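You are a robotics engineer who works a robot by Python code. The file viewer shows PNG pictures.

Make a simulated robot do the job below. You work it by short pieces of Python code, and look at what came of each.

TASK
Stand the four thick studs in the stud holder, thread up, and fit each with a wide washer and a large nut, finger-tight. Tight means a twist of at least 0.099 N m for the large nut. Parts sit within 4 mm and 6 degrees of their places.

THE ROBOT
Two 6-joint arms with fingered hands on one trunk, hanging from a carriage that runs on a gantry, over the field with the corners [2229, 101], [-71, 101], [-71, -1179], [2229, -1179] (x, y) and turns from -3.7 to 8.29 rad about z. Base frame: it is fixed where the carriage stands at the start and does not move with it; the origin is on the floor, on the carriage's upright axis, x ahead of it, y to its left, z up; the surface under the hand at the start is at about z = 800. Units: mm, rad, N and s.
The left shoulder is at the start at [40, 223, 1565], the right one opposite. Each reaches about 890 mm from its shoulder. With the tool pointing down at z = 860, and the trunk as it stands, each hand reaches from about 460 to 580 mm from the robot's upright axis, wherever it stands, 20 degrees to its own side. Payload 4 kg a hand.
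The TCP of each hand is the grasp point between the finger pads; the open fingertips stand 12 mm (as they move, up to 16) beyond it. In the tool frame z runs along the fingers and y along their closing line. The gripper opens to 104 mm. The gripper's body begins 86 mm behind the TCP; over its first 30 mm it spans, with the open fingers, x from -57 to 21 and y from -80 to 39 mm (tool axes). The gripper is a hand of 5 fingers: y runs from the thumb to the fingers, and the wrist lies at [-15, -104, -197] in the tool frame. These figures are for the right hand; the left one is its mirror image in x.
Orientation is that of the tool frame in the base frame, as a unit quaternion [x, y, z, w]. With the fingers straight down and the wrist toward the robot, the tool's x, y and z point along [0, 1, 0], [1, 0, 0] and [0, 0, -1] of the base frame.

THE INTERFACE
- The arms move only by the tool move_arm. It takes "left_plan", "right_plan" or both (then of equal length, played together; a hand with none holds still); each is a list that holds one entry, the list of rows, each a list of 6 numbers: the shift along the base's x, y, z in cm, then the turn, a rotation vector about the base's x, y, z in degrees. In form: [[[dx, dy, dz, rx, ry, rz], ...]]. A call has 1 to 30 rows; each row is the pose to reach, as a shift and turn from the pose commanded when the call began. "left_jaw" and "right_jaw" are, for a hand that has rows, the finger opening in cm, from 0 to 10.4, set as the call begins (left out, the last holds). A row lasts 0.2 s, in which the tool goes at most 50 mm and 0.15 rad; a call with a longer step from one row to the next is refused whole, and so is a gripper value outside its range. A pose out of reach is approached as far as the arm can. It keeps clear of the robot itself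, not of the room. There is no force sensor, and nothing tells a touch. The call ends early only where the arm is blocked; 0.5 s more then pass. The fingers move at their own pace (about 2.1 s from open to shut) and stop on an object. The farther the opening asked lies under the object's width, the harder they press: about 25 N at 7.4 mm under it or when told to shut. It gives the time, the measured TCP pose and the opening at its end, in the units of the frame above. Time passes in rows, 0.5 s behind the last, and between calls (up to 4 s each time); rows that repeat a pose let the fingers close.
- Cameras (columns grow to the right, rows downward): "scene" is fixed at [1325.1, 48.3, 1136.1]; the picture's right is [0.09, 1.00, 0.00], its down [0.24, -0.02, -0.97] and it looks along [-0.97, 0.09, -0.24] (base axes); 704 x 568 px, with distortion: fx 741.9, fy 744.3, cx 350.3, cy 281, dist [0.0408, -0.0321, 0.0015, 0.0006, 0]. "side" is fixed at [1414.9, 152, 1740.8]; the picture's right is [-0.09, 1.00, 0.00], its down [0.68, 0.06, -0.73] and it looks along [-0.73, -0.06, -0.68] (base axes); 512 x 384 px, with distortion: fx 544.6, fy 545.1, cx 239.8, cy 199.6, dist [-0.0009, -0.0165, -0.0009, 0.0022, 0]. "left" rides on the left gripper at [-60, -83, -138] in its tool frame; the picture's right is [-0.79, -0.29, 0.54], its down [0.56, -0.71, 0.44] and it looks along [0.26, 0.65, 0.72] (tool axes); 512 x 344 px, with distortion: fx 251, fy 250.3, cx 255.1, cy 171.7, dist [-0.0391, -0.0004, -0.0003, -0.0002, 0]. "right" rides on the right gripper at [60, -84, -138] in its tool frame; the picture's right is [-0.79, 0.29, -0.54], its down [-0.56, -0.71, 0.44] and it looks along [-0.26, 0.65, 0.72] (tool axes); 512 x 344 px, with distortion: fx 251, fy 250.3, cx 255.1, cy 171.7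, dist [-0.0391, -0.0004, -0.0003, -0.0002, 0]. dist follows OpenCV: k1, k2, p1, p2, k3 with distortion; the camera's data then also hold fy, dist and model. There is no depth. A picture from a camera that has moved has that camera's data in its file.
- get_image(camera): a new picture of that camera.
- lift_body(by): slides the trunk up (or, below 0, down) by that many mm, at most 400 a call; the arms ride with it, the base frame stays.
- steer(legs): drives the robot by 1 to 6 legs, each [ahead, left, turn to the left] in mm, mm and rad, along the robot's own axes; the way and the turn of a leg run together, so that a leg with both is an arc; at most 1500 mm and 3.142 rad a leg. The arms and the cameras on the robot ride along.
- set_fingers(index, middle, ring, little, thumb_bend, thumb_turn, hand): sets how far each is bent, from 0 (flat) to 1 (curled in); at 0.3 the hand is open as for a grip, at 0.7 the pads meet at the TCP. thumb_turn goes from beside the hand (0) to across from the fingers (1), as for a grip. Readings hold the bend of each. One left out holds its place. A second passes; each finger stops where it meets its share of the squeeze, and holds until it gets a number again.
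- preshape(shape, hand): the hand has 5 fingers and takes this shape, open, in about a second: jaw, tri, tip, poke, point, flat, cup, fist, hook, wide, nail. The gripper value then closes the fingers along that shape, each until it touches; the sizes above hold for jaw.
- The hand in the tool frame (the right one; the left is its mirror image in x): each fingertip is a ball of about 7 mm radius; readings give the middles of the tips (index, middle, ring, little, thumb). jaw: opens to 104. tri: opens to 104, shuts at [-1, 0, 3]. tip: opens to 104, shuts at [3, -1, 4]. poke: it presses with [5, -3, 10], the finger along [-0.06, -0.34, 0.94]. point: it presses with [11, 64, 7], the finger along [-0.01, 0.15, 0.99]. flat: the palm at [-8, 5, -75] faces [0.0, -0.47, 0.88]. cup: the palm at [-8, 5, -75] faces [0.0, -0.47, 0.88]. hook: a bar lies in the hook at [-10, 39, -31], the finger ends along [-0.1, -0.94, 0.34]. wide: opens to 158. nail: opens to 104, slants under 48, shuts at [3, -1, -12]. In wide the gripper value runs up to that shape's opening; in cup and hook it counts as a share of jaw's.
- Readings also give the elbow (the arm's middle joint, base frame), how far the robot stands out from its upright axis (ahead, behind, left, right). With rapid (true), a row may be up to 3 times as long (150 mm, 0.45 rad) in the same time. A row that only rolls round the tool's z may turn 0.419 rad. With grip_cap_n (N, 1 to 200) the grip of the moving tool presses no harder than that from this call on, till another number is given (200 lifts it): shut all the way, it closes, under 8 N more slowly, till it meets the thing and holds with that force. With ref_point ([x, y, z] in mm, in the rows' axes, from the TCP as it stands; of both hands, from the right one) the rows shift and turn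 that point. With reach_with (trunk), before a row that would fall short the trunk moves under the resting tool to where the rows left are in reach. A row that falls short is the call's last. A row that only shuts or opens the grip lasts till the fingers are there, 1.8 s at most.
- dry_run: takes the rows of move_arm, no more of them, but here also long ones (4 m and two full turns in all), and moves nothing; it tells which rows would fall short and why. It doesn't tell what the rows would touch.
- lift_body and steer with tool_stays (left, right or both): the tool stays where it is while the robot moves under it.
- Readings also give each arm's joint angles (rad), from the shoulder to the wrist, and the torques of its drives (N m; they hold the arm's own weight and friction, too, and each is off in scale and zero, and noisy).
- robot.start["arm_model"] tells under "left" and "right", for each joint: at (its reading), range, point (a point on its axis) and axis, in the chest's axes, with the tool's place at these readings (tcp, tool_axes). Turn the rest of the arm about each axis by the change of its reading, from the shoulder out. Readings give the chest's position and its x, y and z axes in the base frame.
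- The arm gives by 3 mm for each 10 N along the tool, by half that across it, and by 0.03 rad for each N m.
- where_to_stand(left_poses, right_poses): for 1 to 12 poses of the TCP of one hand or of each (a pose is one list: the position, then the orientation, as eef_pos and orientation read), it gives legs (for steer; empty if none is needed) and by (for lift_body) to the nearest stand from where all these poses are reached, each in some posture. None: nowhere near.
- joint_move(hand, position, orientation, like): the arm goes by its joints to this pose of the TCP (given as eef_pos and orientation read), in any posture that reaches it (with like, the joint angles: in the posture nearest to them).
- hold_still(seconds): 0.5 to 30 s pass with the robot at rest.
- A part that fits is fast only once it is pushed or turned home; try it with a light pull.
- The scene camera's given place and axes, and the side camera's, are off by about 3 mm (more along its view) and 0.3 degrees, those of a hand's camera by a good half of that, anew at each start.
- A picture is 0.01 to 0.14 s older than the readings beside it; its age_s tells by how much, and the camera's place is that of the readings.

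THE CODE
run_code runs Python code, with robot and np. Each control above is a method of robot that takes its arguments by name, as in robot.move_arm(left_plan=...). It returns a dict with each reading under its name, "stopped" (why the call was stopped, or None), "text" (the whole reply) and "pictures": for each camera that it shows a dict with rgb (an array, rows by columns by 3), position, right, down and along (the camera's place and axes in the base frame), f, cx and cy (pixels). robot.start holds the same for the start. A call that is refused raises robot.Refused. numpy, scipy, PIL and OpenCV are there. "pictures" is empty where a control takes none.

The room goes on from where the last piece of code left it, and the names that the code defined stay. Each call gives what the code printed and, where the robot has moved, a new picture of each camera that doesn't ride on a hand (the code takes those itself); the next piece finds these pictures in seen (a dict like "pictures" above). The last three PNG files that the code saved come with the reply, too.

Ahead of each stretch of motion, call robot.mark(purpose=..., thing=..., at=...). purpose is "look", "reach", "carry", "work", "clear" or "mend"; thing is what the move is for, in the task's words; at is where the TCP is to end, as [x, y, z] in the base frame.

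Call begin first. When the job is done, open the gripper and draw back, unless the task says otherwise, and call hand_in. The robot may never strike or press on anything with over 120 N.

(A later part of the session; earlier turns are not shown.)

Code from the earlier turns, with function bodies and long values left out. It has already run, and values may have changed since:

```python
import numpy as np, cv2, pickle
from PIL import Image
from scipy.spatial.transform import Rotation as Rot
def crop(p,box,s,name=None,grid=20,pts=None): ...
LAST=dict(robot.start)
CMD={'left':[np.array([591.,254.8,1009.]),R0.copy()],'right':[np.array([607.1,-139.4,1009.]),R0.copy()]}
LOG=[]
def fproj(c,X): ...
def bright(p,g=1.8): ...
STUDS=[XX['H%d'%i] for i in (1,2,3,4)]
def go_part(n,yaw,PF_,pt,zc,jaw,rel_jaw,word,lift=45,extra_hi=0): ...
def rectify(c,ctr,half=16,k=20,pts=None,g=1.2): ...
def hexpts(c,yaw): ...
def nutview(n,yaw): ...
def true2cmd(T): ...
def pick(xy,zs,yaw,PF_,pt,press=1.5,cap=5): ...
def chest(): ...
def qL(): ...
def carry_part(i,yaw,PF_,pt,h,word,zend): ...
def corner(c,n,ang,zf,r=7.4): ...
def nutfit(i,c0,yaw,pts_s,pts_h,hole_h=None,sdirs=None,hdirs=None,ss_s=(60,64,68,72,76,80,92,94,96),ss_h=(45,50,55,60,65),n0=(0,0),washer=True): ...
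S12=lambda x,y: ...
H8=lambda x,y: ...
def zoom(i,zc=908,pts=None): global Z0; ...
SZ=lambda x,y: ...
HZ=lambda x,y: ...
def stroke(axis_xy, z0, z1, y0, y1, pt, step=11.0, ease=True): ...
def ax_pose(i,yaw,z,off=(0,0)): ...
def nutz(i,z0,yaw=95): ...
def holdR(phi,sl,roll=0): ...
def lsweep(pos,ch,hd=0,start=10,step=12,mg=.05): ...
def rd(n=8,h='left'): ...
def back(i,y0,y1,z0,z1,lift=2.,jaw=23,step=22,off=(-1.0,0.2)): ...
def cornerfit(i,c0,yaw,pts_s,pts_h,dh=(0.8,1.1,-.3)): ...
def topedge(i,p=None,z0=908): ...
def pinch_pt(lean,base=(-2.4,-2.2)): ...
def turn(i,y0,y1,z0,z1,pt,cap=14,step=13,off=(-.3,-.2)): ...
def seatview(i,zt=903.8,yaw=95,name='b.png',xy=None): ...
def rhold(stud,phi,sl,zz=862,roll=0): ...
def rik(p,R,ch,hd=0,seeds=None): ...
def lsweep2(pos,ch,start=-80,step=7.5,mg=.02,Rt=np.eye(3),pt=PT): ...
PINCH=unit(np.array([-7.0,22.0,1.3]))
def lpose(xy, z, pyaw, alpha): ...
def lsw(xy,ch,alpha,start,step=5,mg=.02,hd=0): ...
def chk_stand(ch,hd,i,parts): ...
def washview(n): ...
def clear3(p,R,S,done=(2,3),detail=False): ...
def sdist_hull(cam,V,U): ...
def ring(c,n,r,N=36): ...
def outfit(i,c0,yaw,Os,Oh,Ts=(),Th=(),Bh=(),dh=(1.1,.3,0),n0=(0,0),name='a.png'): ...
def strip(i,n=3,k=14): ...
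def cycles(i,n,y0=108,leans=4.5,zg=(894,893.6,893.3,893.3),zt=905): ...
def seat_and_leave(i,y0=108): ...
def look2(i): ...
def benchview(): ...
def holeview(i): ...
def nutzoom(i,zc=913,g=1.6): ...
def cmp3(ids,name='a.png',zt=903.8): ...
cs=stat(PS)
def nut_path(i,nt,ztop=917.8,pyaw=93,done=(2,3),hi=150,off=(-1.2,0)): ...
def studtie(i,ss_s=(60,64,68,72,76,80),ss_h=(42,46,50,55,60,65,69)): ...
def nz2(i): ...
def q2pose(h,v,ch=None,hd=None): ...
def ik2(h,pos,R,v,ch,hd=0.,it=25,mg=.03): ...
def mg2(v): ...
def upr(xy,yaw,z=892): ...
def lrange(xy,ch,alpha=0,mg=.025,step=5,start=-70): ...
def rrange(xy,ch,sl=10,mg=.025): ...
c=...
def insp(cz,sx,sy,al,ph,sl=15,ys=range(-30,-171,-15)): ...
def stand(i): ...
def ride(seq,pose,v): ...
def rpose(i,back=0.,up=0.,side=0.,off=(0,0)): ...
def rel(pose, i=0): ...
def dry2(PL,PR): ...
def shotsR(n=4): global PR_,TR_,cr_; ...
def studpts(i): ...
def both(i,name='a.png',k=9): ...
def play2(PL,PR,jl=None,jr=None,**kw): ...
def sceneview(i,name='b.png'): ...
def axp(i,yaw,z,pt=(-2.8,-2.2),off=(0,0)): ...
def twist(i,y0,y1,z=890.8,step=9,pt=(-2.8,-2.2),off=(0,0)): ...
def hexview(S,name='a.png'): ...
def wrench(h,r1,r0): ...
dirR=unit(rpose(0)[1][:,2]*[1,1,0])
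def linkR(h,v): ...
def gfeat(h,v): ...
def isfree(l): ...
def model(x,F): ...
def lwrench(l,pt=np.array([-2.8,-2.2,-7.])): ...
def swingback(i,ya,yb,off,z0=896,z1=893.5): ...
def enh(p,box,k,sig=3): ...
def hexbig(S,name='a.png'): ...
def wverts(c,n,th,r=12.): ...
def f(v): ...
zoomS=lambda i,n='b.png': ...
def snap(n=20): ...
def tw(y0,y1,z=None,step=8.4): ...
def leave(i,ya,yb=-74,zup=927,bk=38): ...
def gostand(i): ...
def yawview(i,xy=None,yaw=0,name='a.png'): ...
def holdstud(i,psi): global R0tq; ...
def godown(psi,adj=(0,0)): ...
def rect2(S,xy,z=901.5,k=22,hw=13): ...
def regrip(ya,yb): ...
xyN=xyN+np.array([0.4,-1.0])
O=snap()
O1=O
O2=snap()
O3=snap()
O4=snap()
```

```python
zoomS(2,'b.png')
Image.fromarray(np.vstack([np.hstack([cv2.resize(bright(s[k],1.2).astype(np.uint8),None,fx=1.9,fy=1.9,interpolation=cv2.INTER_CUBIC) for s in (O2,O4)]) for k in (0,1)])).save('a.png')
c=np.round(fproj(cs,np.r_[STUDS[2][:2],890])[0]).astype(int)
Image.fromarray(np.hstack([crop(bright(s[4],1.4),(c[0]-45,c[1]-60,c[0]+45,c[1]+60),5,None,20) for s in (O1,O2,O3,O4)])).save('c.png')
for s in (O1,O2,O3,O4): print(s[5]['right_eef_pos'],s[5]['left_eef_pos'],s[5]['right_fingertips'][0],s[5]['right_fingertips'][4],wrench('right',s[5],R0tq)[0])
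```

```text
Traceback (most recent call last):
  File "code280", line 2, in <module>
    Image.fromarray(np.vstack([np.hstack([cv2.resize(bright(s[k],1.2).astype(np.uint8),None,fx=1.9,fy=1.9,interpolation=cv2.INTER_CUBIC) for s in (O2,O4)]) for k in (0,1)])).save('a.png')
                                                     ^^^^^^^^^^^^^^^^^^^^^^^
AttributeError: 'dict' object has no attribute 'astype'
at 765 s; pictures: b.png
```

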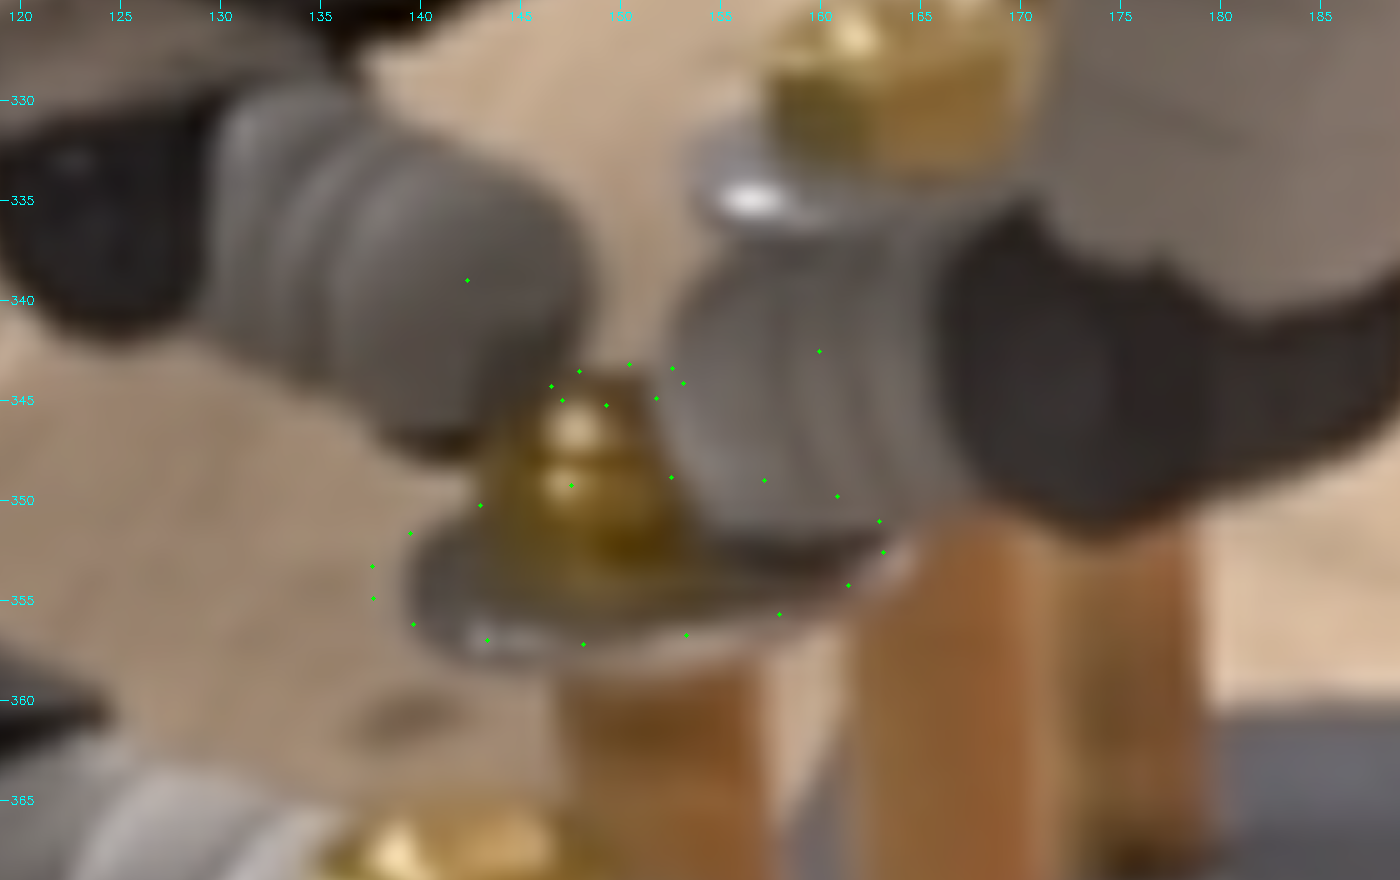

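```python
Image.fromarray(np.vstack([np.hstack([cv2.resize(np.clip(bright(s[k],1.2)['rgb'],0,255).astype(np.uint8),None,fx=1.9,fy=1.9,interpolation=cv2.INTER_CUBIC) for s in (O2,O4)]) for k in (0,1)])).save('a.png')
c=np.round(fproj(cs,np.r_[STUDS[2][:2],890])[0]).astype(int)
Image.fromarray(np.hstack([crop(bright(s[4],1.4),(c[0]-24,c[1]-35,c[0]+24,c[1]+50),10,None,10) for s in (O1,O2,O3,O4)])).save('c.png')
for s in (O1,O2,O3,O4): print(s[5]['right_eef_pos'],s[5]['left_eef_pos'],s[5]['right_fingertips'][0],s[5]['right_fingertips'][4],wrench('right',s[5],R0tq)[0],s[5]['chest position'])
```

```text
[631.6, -75.9, 862.7] [639.1, -86.5, 895.1] [5.9, 5.4, 2.8] [-1.8, -4.4, 1.4] [  5.7 -17.7  -0.2] [52.7, -111.1, 1301.3]
[630.9, -74.4, 862.0] [638.7, -88.0, 895.7] [5.9, 5.4, 2.8] [-1.8, -4.4, 1.4] [  5.8 -17.5  -0.6] [52.9, -110.9, 1301.3]
[632.0, -74.9, 863.3] [638.4, -88.5, 895.7] [5.9, 5.4, 2.8] [-1.1, -3.1, 2.7] [  5.8 -18.7  -1.6] [52.8, -110.7, 1301.3]
[632.4, -75.0, 863.3] [638.2, -89.5, 897.4] [5.9, 5.4, 2.8] [-0.6, -3.8, 1.5] [  7.  -18.1  -1.9] [53.1, -110.8, 1301.4]
at 765 s; pictures: a.png, c.png
```

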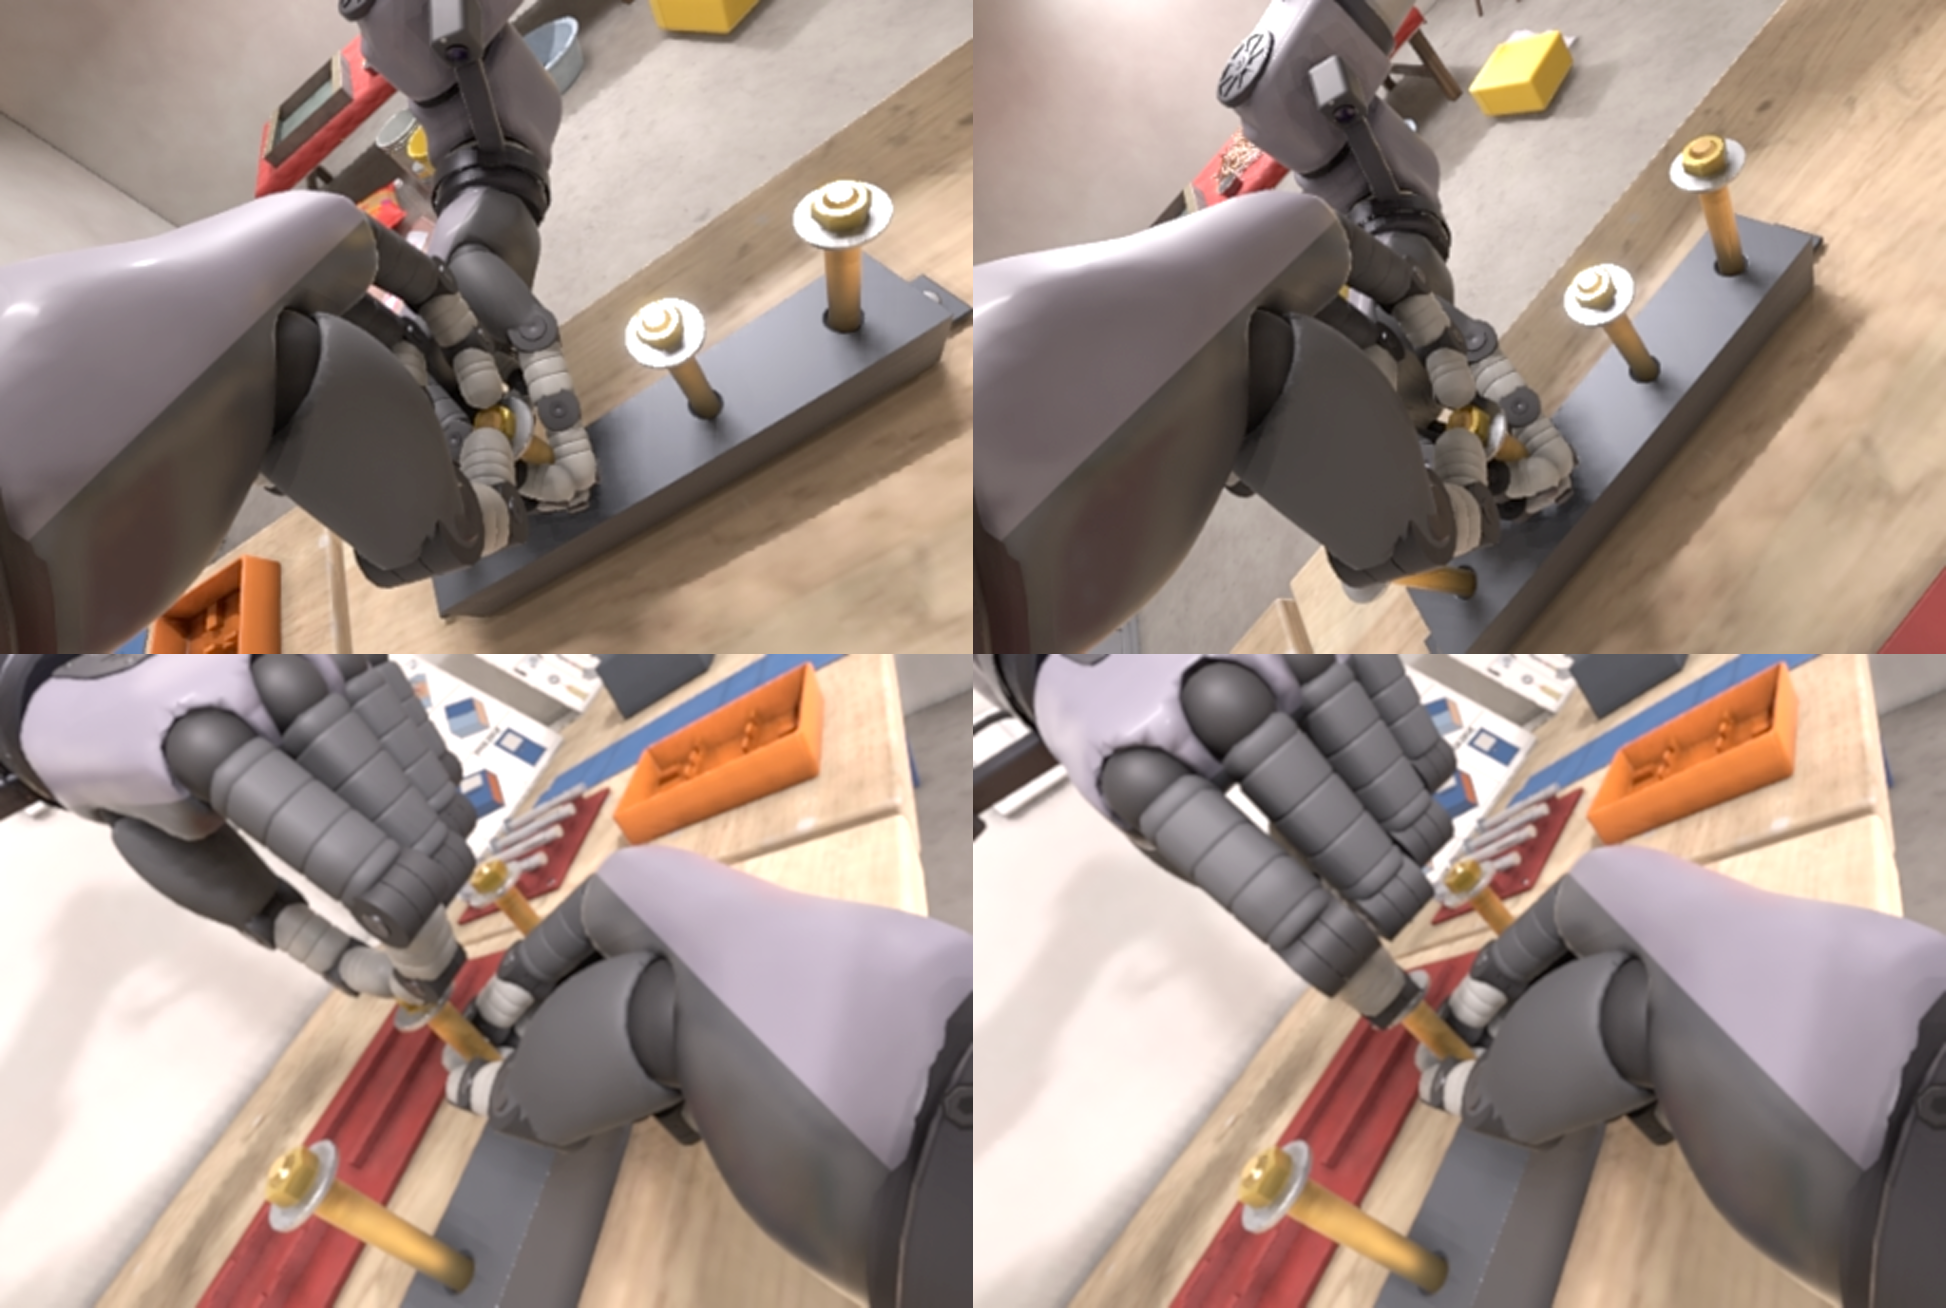

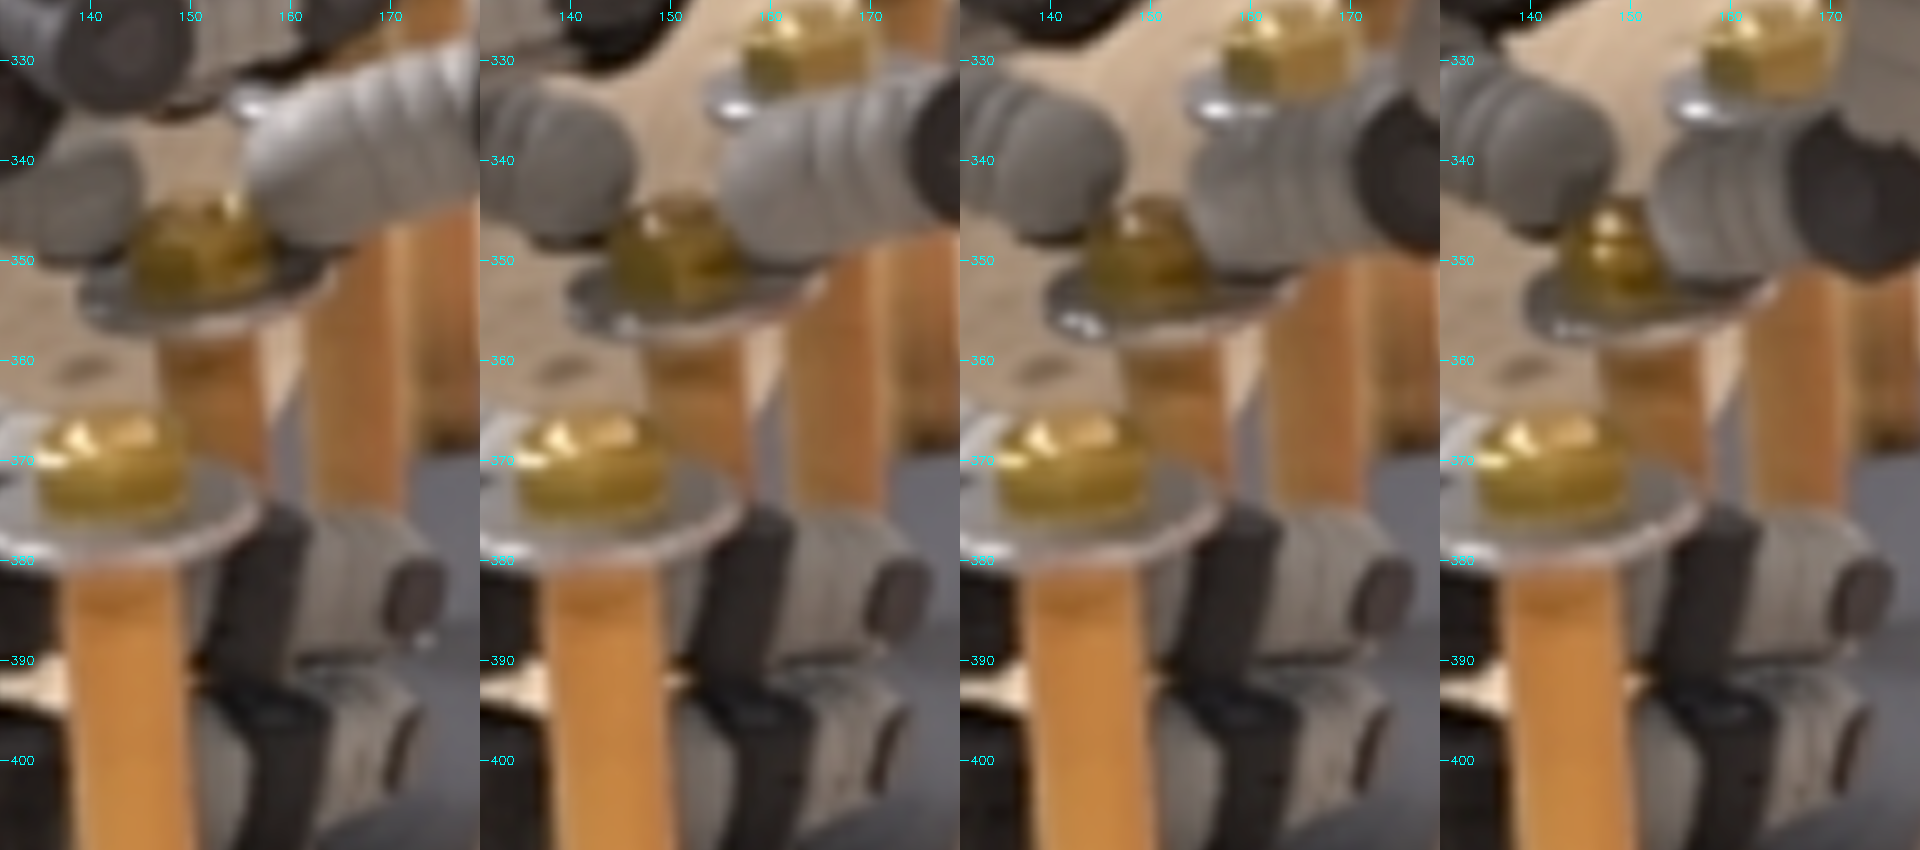

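```python
b=CMD['right']
PR=[(b[0]-dirR*2.5,b[1]),(b[0]-dirR*3.5,b[1]),(b[0]-dirR*3.5,b[1])]
PL=[lpose(xyN,906.6,y,0) for y in (-131,-137,-143)]
print(dry2(PL,PR).split('\n')[0])
play2(PL,PR)
print(lwrench(LAST),LAST['left_fingertips'][0],LAST['left_fingertips'][4],wrench('right',LAST,R0tq)[0])
O5=snap()
hexbig([O3,O4,O5])
Image.fromarray(np.hstack([crop(bright(s[4],1.4),(c[0]-24,c[1]-35,c[0]+24,c[1]+50),10,None,10) for s in (O2,O3,O4,O5)])).save('c.png')
```

```text
every row is in reach
t 766.1 left pos [637.  -88.9 897.5] err [ 0.66 -0.43  4.  ] roterr [0.03 0.09 0.29] w 6.6 q [0.894, -0.127, 0.0, 0.824, 0.613, -1.944, -1.763] chest [53.0, -110.4, 1301.3]
t 766.1 right pos [632.2 -75.2 863.6] err [-3.76 15.78  1.44] roterr [0.62 0.13 0.51] w 0.2 q [0.565, -0.229, 0.0, 0.838, 1.229, -1.075, -0.22] chest [53.0, -110.4, 1301.3]
(array([-2.8, -3.8,  7.8]), np.float64(-0.166), np.float64(0.042), array([ 0.5, -2.8, -0.3, -1.1, -0. ,  0.1])) [-7.0, 6.9, -11.8] [-1.4, -15.5, -13.5] [  5.6 -22.9   0.5]
at 766 s; pictures: scene, side, a.png, c.png
```

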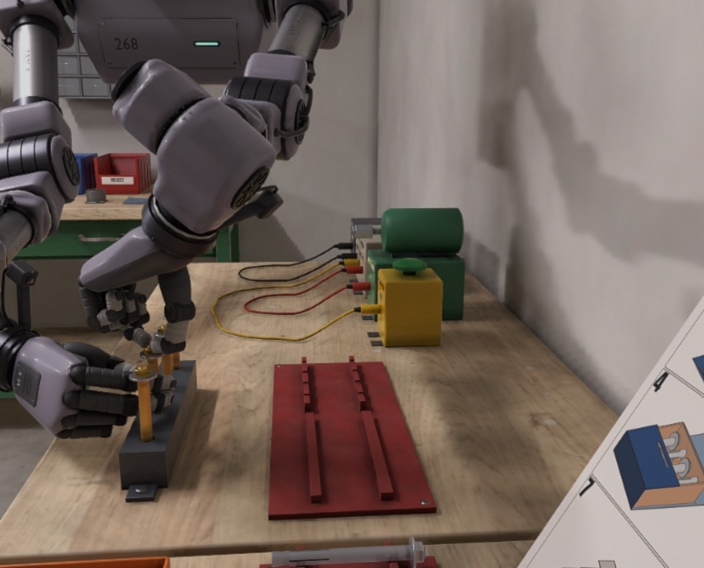

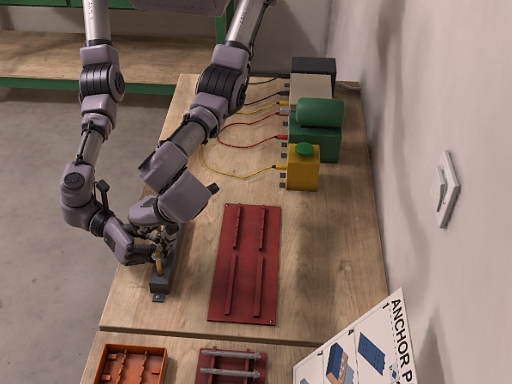

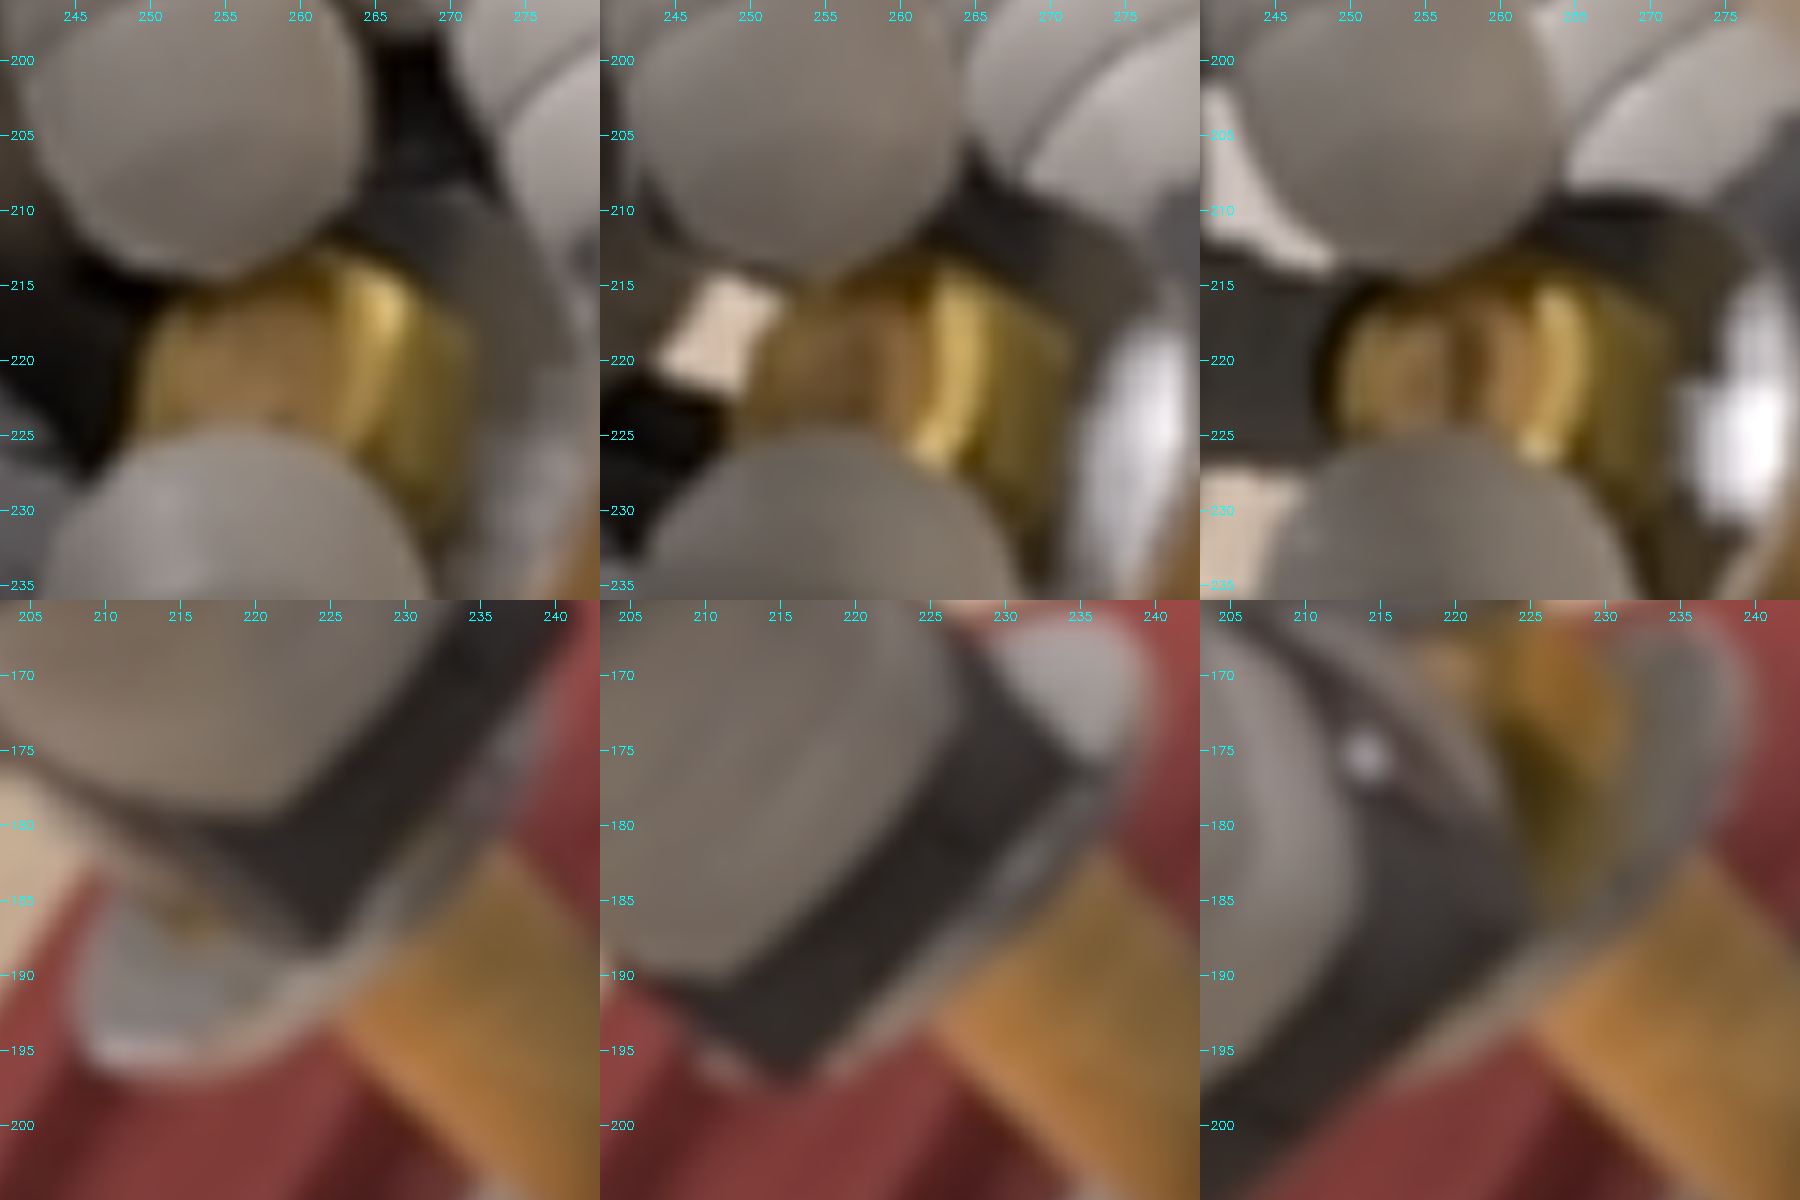

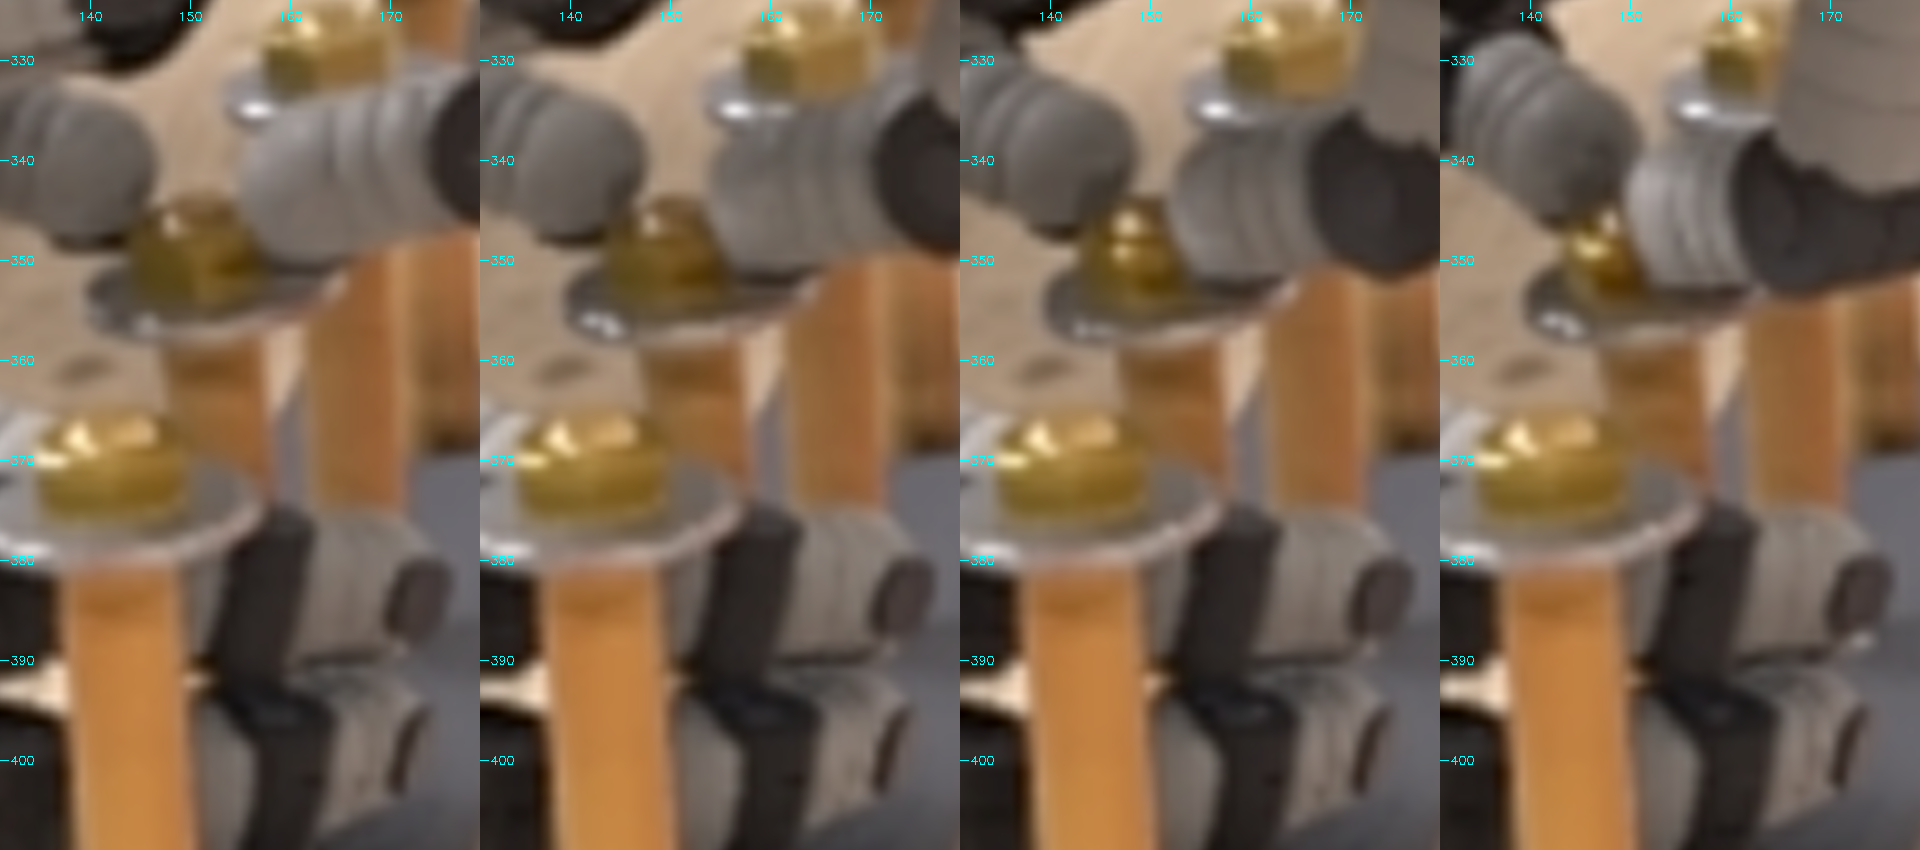

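```python
print(type(LOG),len(LOG),type(LOG[-1]))
def getl(e):
    if isinstance(e,dict): return e
    for x in e:
        if isinstance(x,dict): return x
for e in LOG[-62:]:
    l=getl(e)
    try:
        w=lwrench(l)
        R=Rot.from_quat(l['left_orientation']).as_matrix(); d=R@PINCH
        print(round(l.get('time',0),1) if 'time' in l else '', np.round(l['left_eef_pos'],0), 'psi %.0f'%np.degrees(np.arctan2(d[1],d[0])),'w',l['left_gripper_width'],'rw',l['right_gripper_width'],w[0],w[1],l['left_fingertips'][0],l['left_fingertips'][4])
    except Exception as ex:
        print(ex, list(l.keys())[:40]); break
```

```text
<class 'list'> 258 <class 'dict'>
 [512. -82. 892.] psi 150 w 8.2 rw 18.5 [-0.1 -0.4  4.9] 0.014 [-6.9, 8.5, -13.0] [-0.4, -14.4, -13.5]
 [512. -80. 895.] psi 91 w 22.5 rw 18.5 [-0.2 -0.   0.1] -0.07 [-6.2, 17.4, -11.9] [0.3, -19.0, -12.9]
 [512. -80. 892.] psi 150 w 9.0 rw 18.5 [-0.2 -0.8  4.3] -0.026 [-7.2, 8.6, -13.1] [-1.6, -13.1, -15.4]
 [513. -81. 896.] psi 90 w 22.4 rw 18.5 [ 0.1  0.  -0.3] -0.001 [-6.5, 18.6, -12.6] [0.7, -19.1, -12.8]
 [511. -75. 891.] psi 150 w 0.0 rw 18.5 [ 6.7 -1.2  3.6] 0.013 [-5.0, 0.4, -12.3] [-3.0, -5.3, -13.5]
 [512. -79. 895.] psi 91 w 21.9 rw 18.5 [-0.3  0.3 -0.5] 0.003 [-6.7, 16.5, -11.0] [-0.1, -18.0, -12.8]
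 [510. -80. 892.] psi 151 w 7.6 rw 18.5 [ 0.4 -0.4  3. ] -0.039 [-6.9, 6.8, -12.8] [0.0, -14.3, -14.0]
 [512. -79. 894.] psi 91 w 22.5 rw 18.5 [-0.1  0.1 -0. ] -0.112 [-6.8, 17.9, -11.5] [-0.4, -19.1, -13.4]
 [510. -80. 892.] psi 150 w 7.8 rw 18.5 [-0.3  0.5  2.9] 0.057 [-7.0, 8.3, -13.4] [-0.4, -13.0, -14.2]
 [512. -80. 895.] psi 91 w 21.8 rw 18.5 [-0.2 -0.1 -0.3] -0.037 [-6.9, 16.8, -11.5] [-1.1, -19.3, -12.5]
 [509. -81. 893.] psi 150 w 7.5 rw 18.5 [-0.3  0.2  2.5] -0.064 [-7.1, 7.8, -11.9] [0.3, -13.0, -13.5]
 [510. -81. 894.] psi 91 w 21.7 rw 18.5 [ 0.5  0.1 -0.9] -0.037 [-6.7, 17.8, -12.1] [0.6, -19.2, -12.7]
 [510. -82. 893.] psi 151 w 8.6 rw 18.5 [-0.1  0.8  1.6] -0.034 [-6.9, 8.1, -12.6] [-1.4, -13.0, -13.7]
 [511. -82. 895.] psi 91 w 22.1 rw 18.5 [ 0.3 -0.3 -0.5] -0.039 [-6.8, 16.9, -11.6] [0.5, -19.2, -12.8]
 [509. -80. 892.] psi 150 w 8.0 rw 18.5 [-0.3 -0.   2.5] -0.043 [-7.9, 7.7, -12.0] [0.0, -14.2, -13.5]
 [510. -82. 894.] psi 90 w 21.7 rw 18.5 [-0.3  0.5 -0.1] 0.033 [-6.9, 17.5, -12.3] [-1.8, -18.7, -13.2]
 [510. -81. 893.] psi 150 w 7.2 rw 18.5 [-0.8  0.9  5. ] -0.03 [-7.4, 7.9, -12.0] [-0.3, -13.9, -11.9]
 [511. -81. 893.] psi 90 w 21.9 rw 18.5 [ 0.6 -0.  -0. ] 0.001 [-6.5, 17.4, -11.7] [-0.2, -18.5, -13.0]
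 [509. -81. 892.] psi 151 w 7.8 rw 18.5 [0.  0.4 6.6] -0.029 [-7.0, 8.3, -11.6] [0.8, -13.4, -15.0]
 [519. -80. 938.] psi -73 w 24.9 rw 18.5 [ 0.4 -0.3 -0.2] -0.04 [-8.3, 17.5, -12.0] [-1.3, -19.7, -13.1]
 [519. -80. 938.] psi -73 w 24.9 rw 96.8 [-0.  -0.5 -0.9] 0.014 [-8.3, 17.5, -12.0] [-1.3, -19.7, -13.1]
 [519. -80. 938.] psi -73 w 24.9 rw 102.6 [ 0.  -0.1 -0.3] -0.01 [-8.3, 17.5, -12.0] [-1.3, -19.7, -13.1]
 [520. -76. 938.] psi -73 w 24.9 rw 102.6 [-0.5 -0.6 -0. ] 0.059 [-8.3, 17.5, -12.0] [-1.3, -19.7, -13.1]
 [517. -76. 939.] psi -73 w 24.9 rw 102.6 [ 0.   0.2 -0.1] 0.019 [-8.3, 17.5, -12.0] [-1.3, -19.7, -13.1]
 [518. -82. 892.] psi -74 w 20.9 rw 28.2 [-0.   0.2  0.2] -0.012 [-6.8, 16.7, -11.5] [-0.8, -19.0, -13.9]
 [518. -81. 895.] psi -74 w 9.6 rw 6.2 [-0.1 -0.4  1.5] -0.01 [-7.3, 9.4, -11.7] [-1.5, -12.9, -13.8]
 [517. -83. 893.] psi -114 w 7.8 rw 3.9 [-2.9 -4.7  4.4] 0.03 [-7.3, 9.4, -11.7] [-0.5, -11.4, -13.6]
 [515. -87. 894.] psi -161 w 7.9 rw 3.2 [-7.8 -1.9  6.1] -0.085 [-7.3, 9.4, -11.7] [-0.5, -11.4, -13.6]
 [515. -87. 894.] psi -161 w 7.9 rw 3.3 [-7.6 -2.3  6.4] -0.039 [-7.3, 9.4, -11.7] [0.9, -12.1, -14.2]
 [515. -87. 894.] psi -161 w 7.9 rw 3.3 [-7.5 -2.3  6.7] -0.092 [-7.3, 9.4, -11.7] [0.9, -12.1, -14.2]
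 [515. -87. 894.] psi -161 w 7.9 rw 3.3 [-7.6 -2.4  7.2] -0.079 [-7.3, 9.4, -11.7] [0.9, -12.1, -14.2]
 [518. -80. 893.] psi -74 w 22.5 rw 2.3 [-0.4 -0.5  0.6] -0.023 [-7.1, 16.9, -12.3] [0.5, -19.4, -12.9]
 [518. -82. 893.] psi -74 w 13.1 rw 2.0 [1.8 1.8 5.5] -0.029 [-7.1, 11.4, -12.8] [0.6, -17.4, -13.4]
 [516. -86. 893.] psi -115 w 10.1 rw 0.4 [2.7 1.9 6.8] -0.054 [-6.9, 8.9, -11.8] [-2.9, -14.6, -14.1]
 [512. -82. 892.] psi -161 w 7.2 rw 0.1 [ 9.5 -0.8  8.2] -0.081 [-6.3, 8.3, -11.6] [-5.1, -11.2, -14.0]
 [518. -88. 896.] psi -74 w 22.6 rw 0.1 [0.4 0.1 0.7] 0.019 [-6.9, 16.4, -11.4] [-0.5, -18.4, -12.7]
 [519. -86. 894.] psi -96 w 22.6 rw 0.1 [0.1 0.6 1.4] 0.049 [-6.9, 16.4, -11.4] [-0.5, -18.4, -12.7]
 [518. -87. 896.] psi -96 w 7.0 rw 0.1 [-0.4 -0.7  1.9] 0.028 [-7.2, 7.7, -10.7] [-0.8, -14.9, -12.5]
 [517. -88. 897.] psi -121 w 6.7 rw 0.1 [-1.3  1.3  3.8] -0.139 [-6.7, 7.8, -12.4] [-1.3, -13.6, -13.4]
 [516. -88. 898.] psi -141 w 6.5 rw 0.1 [-0.6  0.2  6. ] -0.249 [-6.7, 7.8, -12.4] [-1.3, -13.6, -13.4]
 [517. -82. 916.] psi -74 w 22.2 rw 23.4 [-0.2  0.2  0.8] -0.027 [-6.0, 17.8, -11.3] [-1.2, -20.2, -12.6]
 [577. -84. 914.] psi -74 w 22.2 rw 23.4 [-0.   0.4  0.4] 0.024 [-6.0, 17.8, -11.3] [-1.2, -20.2, -12.6]
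 [580. -87. 906.] psi -81 w 22.2 rw 23.4 [-0.1  0.   0.9] 0.059 [-6.0, 17.8, -11.3] [-1.2, -20.2, -12.6]
 [580. -82. 906.] psi -81 w 22.2 rw 0.2 [-0.5 -0.5 -0.7] 0.003 [-6.0, 17.8, -11.3] [-1.2, -20.2, -12.6]
 [582. -86. 896.] psi -80 w 22.2 rw 0.0 [-0.6 -0.3  0.6] 0.099 [-6.0, 17.8, -11.3] [-1.2, -20.2, -12.6]
 [581. -85. 896.] psi -80 w 8.3 rw 0.0 [-1.  -1.4  0.8] 0.071 [-6.9, 8.1, -11.9] [-0.6, -15.0, -14.1]
 [580. -88. 897.] psi -120 w 6.9 rw 0.0 [-2.9 -2.   4.7] -0.109 [-7.5, 7.6, -10.3] [-0.6, -14.6, -13.0]
 [582. -86. 897.] psi -88 w 22.5 rw 0.0 [ 0.1 -0.1  0. ] -0.028 [-8.2, 18.9, -10.8] [-0.1, -19.2, -12.8]
 [580. -86. 896.] psi -88 w 8.1 rw 0.0 [ 0.9 -0.5  1. ] 0.003 [-7.5, 7.7, -11.6] [-0.6, -15.1, -13.0]
 [580. -86. 895.] psi -100 w 6.7 rw 0.0 [ 0.4 -2.4  3.8] -0.099 [-7.5, 7.7, -11.6] [-1.4, -13.8, -12.7]
 [580. -87. 896.] psi -111 w 6.6 rw 0.0 [-2.  -0.7  4.6] -0.197 [-7.3, 8.1, -10.4] [-0.4, -15.4, -12.1]
 [580. -88. 896.] psi -120 w 6.2 rw 0.0 [ 1.9 -0.4  7.3] -0.272 [-7.3, 8.1, -10.4] [-0.4, -15.4, -12.1]
 [578. -83. 914.] psi -88 w 22.3 rw 23.1 [-0.4  0.3  0.8] -0.004 [-7.8, 18.1, -11.2] [-0.4, -19.0, -13.1]
 [638. -82. 915.] psi -88 w 22.3 rw 23.1 [0.2 0.3 1. ] -0.044 [-7.8, 18.1, -11.2] [-0.4, -19.0, -13.1]
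 [639. -88. 906.] psi -86 w 22.3 rw 23.1 [ 0.  -0.1  0.7] -0.079 [-7.8, 18.1, -11.2] [-0.4, -19.0, -13.1]
 [636. -84. 904.] psi -86 w 22.3 rw 0.2 [-0.4 -0.7 -0.7] 0.007 [-7.8, 18.1, -11.2] [-0.4, -19.0, -13.1]
 [638. -86. 895.] psi -86 w 22.3 rw 0.2 [ 0.3 -0.2  0.4] -0.007 [-7.8, 18.1, -11.2] [-0.4, -19.0, -13.1]
 [639. -86. 895.] psi -86 w 8.0 rw 0.2 [-0.1 -2.6  1. ] 0.015 [-7.0, 6.9, -11.8] [-0.7, -15.2, -13.6]
 [639. -88. 896.] psi -110 w 6.7 rw 0.2 [-1.2 -1.3  3.2] -0.172 [-7.0, 6.9, -11.8] [-1.4, -15.5, -13.5]
 [638. -88. 896.] psi -119 w 6.7 rw 0.2 [ 0.8 -1.6  6. ] -0.146 [-7.0, 6.9, -11.8] [-1.4, -15.5, -13.5]
 [638. -90. 897.] psi -129 w 6.7 rw 0.2 [ 0.3 -2.   9.3] -0.187 [-7.0, 6.9, -11.8] [-1.4, -15.5, -13.5]
 [637. -89. 898.] psi -143 w 6.6 rw 0.2 [-2.8 -3.8  7.8] -0.166 [-7.0, 6.9, -11.8] [-1.4, -15.5, -13.5]
at 766 s; pictures: none, as the robot has not moved
```

```python
for k in range(4):
    r=robot.get_image(camera='left')
    print([kk for kk in r.keys()][:6], r.get('left_joint torques'))
print(LAST['left_joint torques'])
```

```text
['stopped', 'text', 'taken', 'pictures'] None
['stopped', 'text', 'taken', 'pictures'] None
['stopped', 'text', 'taken', 'pictures'] None
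['stopped', 'text', 'taken', 'pictures'] None
[16.0, 4.15, -0.87, 4.2, -1.13, -0.62, -0.37]
at 766 s; pictures: none, as the robot has not moved
```

```python
tw(-143,-155,z=906.8)
O6=snap()
hexbig([O4,O5,O6])
print(wrench('right',LAST,R0tq)[0])
```

```text
t 766.8 left pos [636.2 -88.1 897.5] err [0.8  0.39 3.8 ] roterr [0.17 0.35 0.06] w 6.6 q [1.061, -0.15, 0.0, 0.48, 0.539, -1.913, -2.016] chest [52.9, -110.4, 1301.3]
(array([-1.4, -5.2,  9. ]), np.float64(-0.156), np.float64(0.043), array([ 0.7, -0.2, -1.3, -0.1,  0.1, -0. ])) [-6.9, 8.0, -11.9] [-1.6, -15.4, -13.0]
[  5.3 -23.    0.8]
at 767 s; pictures: scene, side, a.png
```

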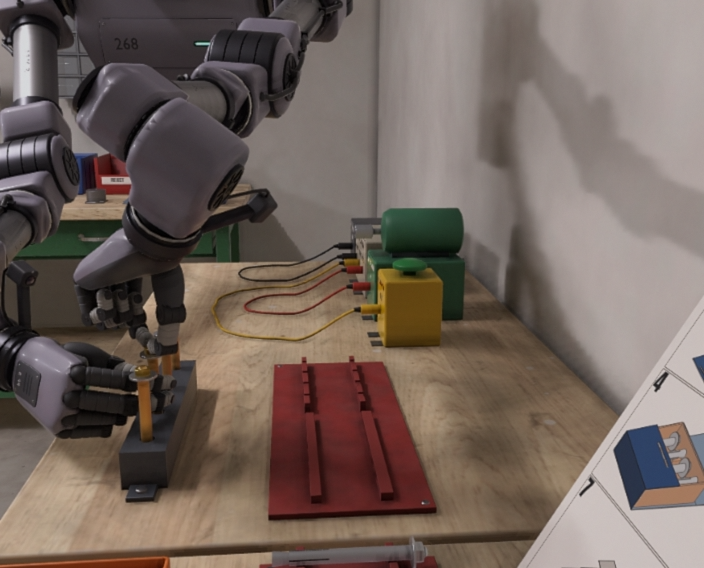

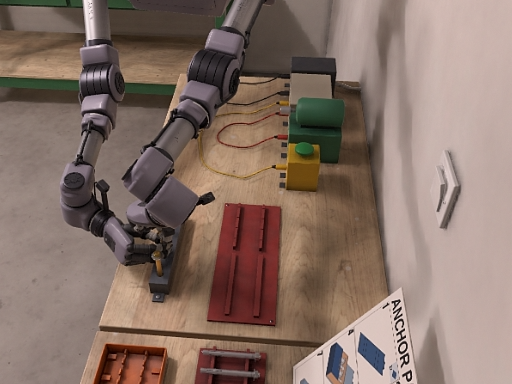

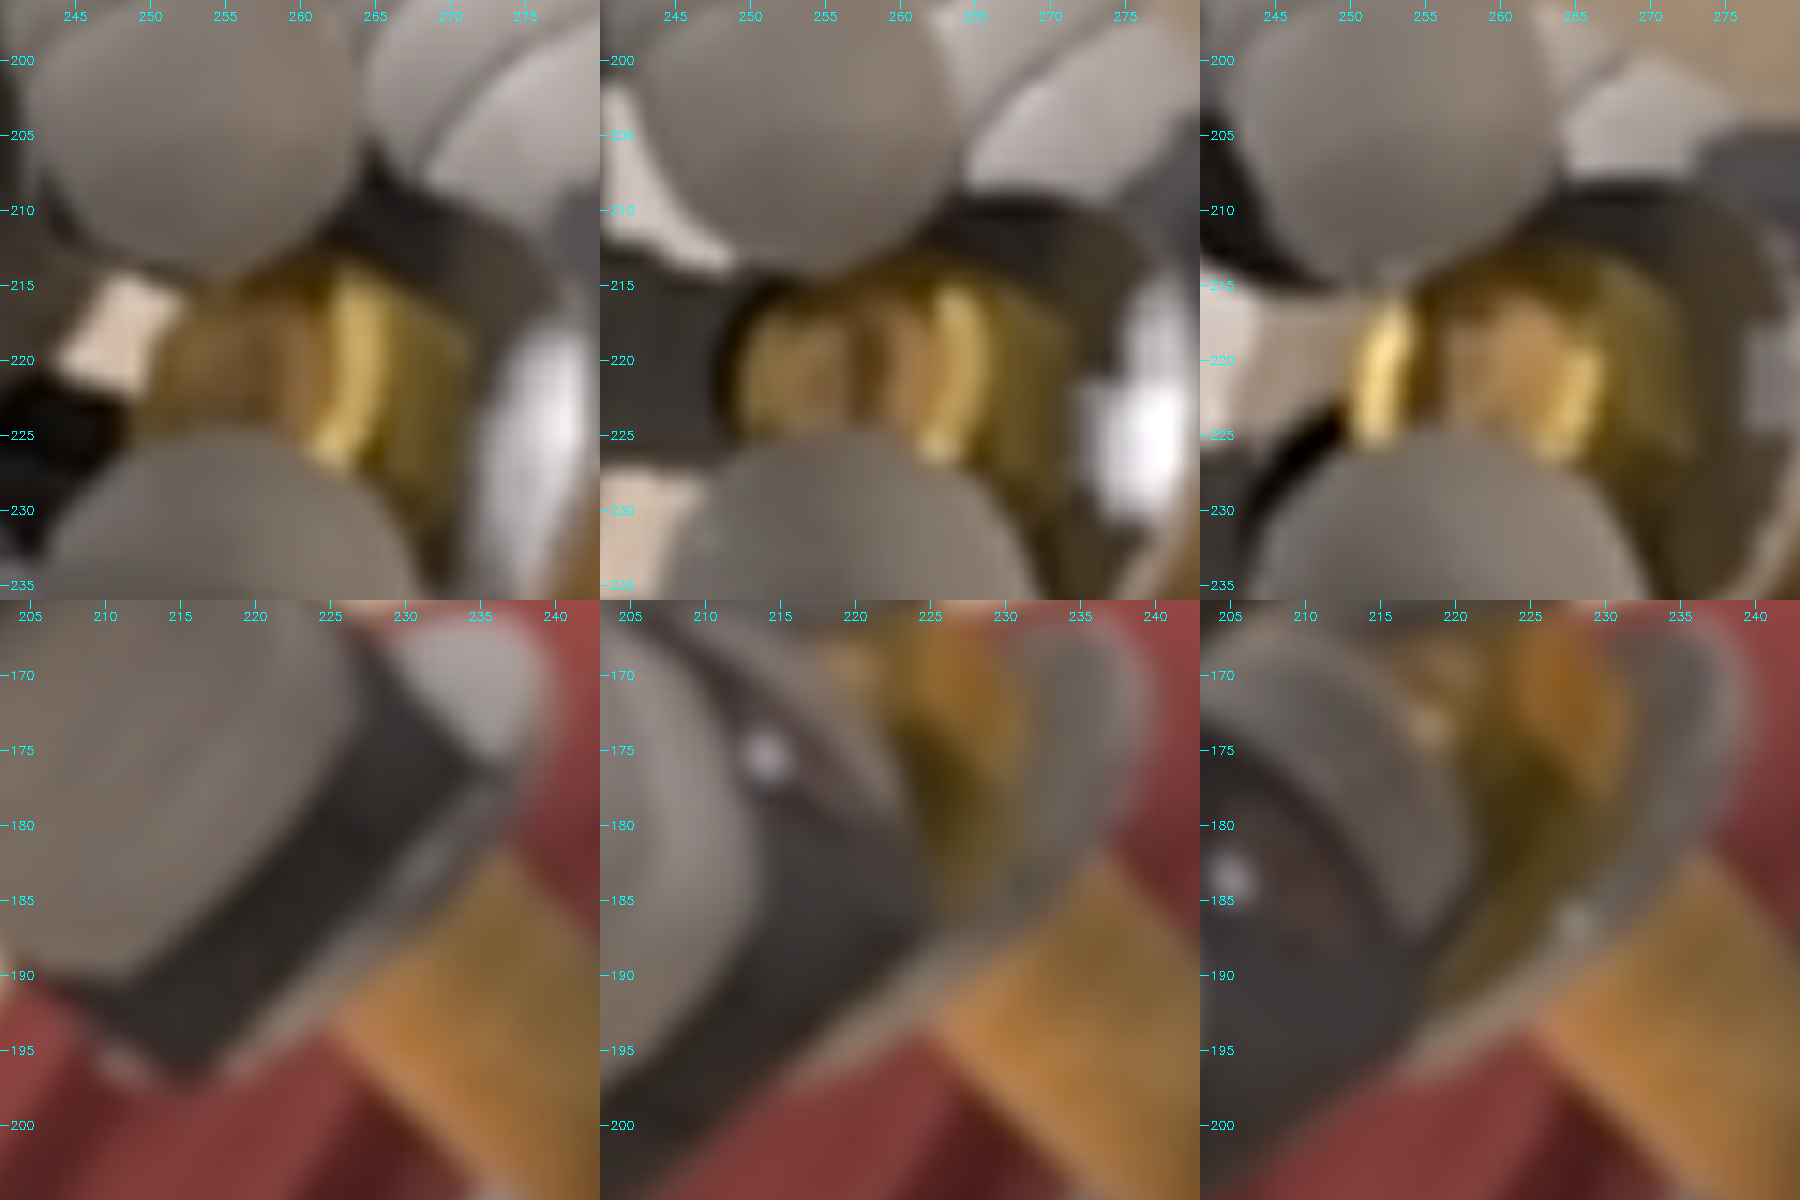

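```python
leave(2,-155,yb=-88)
print(LAST['right_gripper_width'],LAST['right_eef_pos'],LAST['left_eef_pos'],lwrench(LAST))
O7=snap()
cmp3([1,2,3])
```

```text
t 770.1 left pos [636.6 -82.9 912.9] err [-1.35 -0.23 -1.  ] roterr [0.09 0.04 0.16] w 22.7 q [0.511, -0.136, 0.0, 1.548, 0.483, -1.676, -0.888] chest [52.2, -113.7, 1300.6]
t 770.1 right pos [ 640.5 -118.1  872.6] err [-0.53 -1.04 -0.43] roterr [ 0.05 -0.12 -0.04] w 26.0 q [0.578, -0.169, 0.0, 0.878, 1.248, -1.119, -0.18] chest [52.2, -113.7, 1300.6]
26.0 [640.5, -118.1, 872.6] [636.6, -82.9, 912.9] (array([-0.3, -0.1,  0.1]), np.float64(-0.0), np.float64(0.042), array([ 1.2, -0.9, -1.4, -0.3, -0.3,  0. ]))
at 770 s; pictures: scene, side, a.png
```

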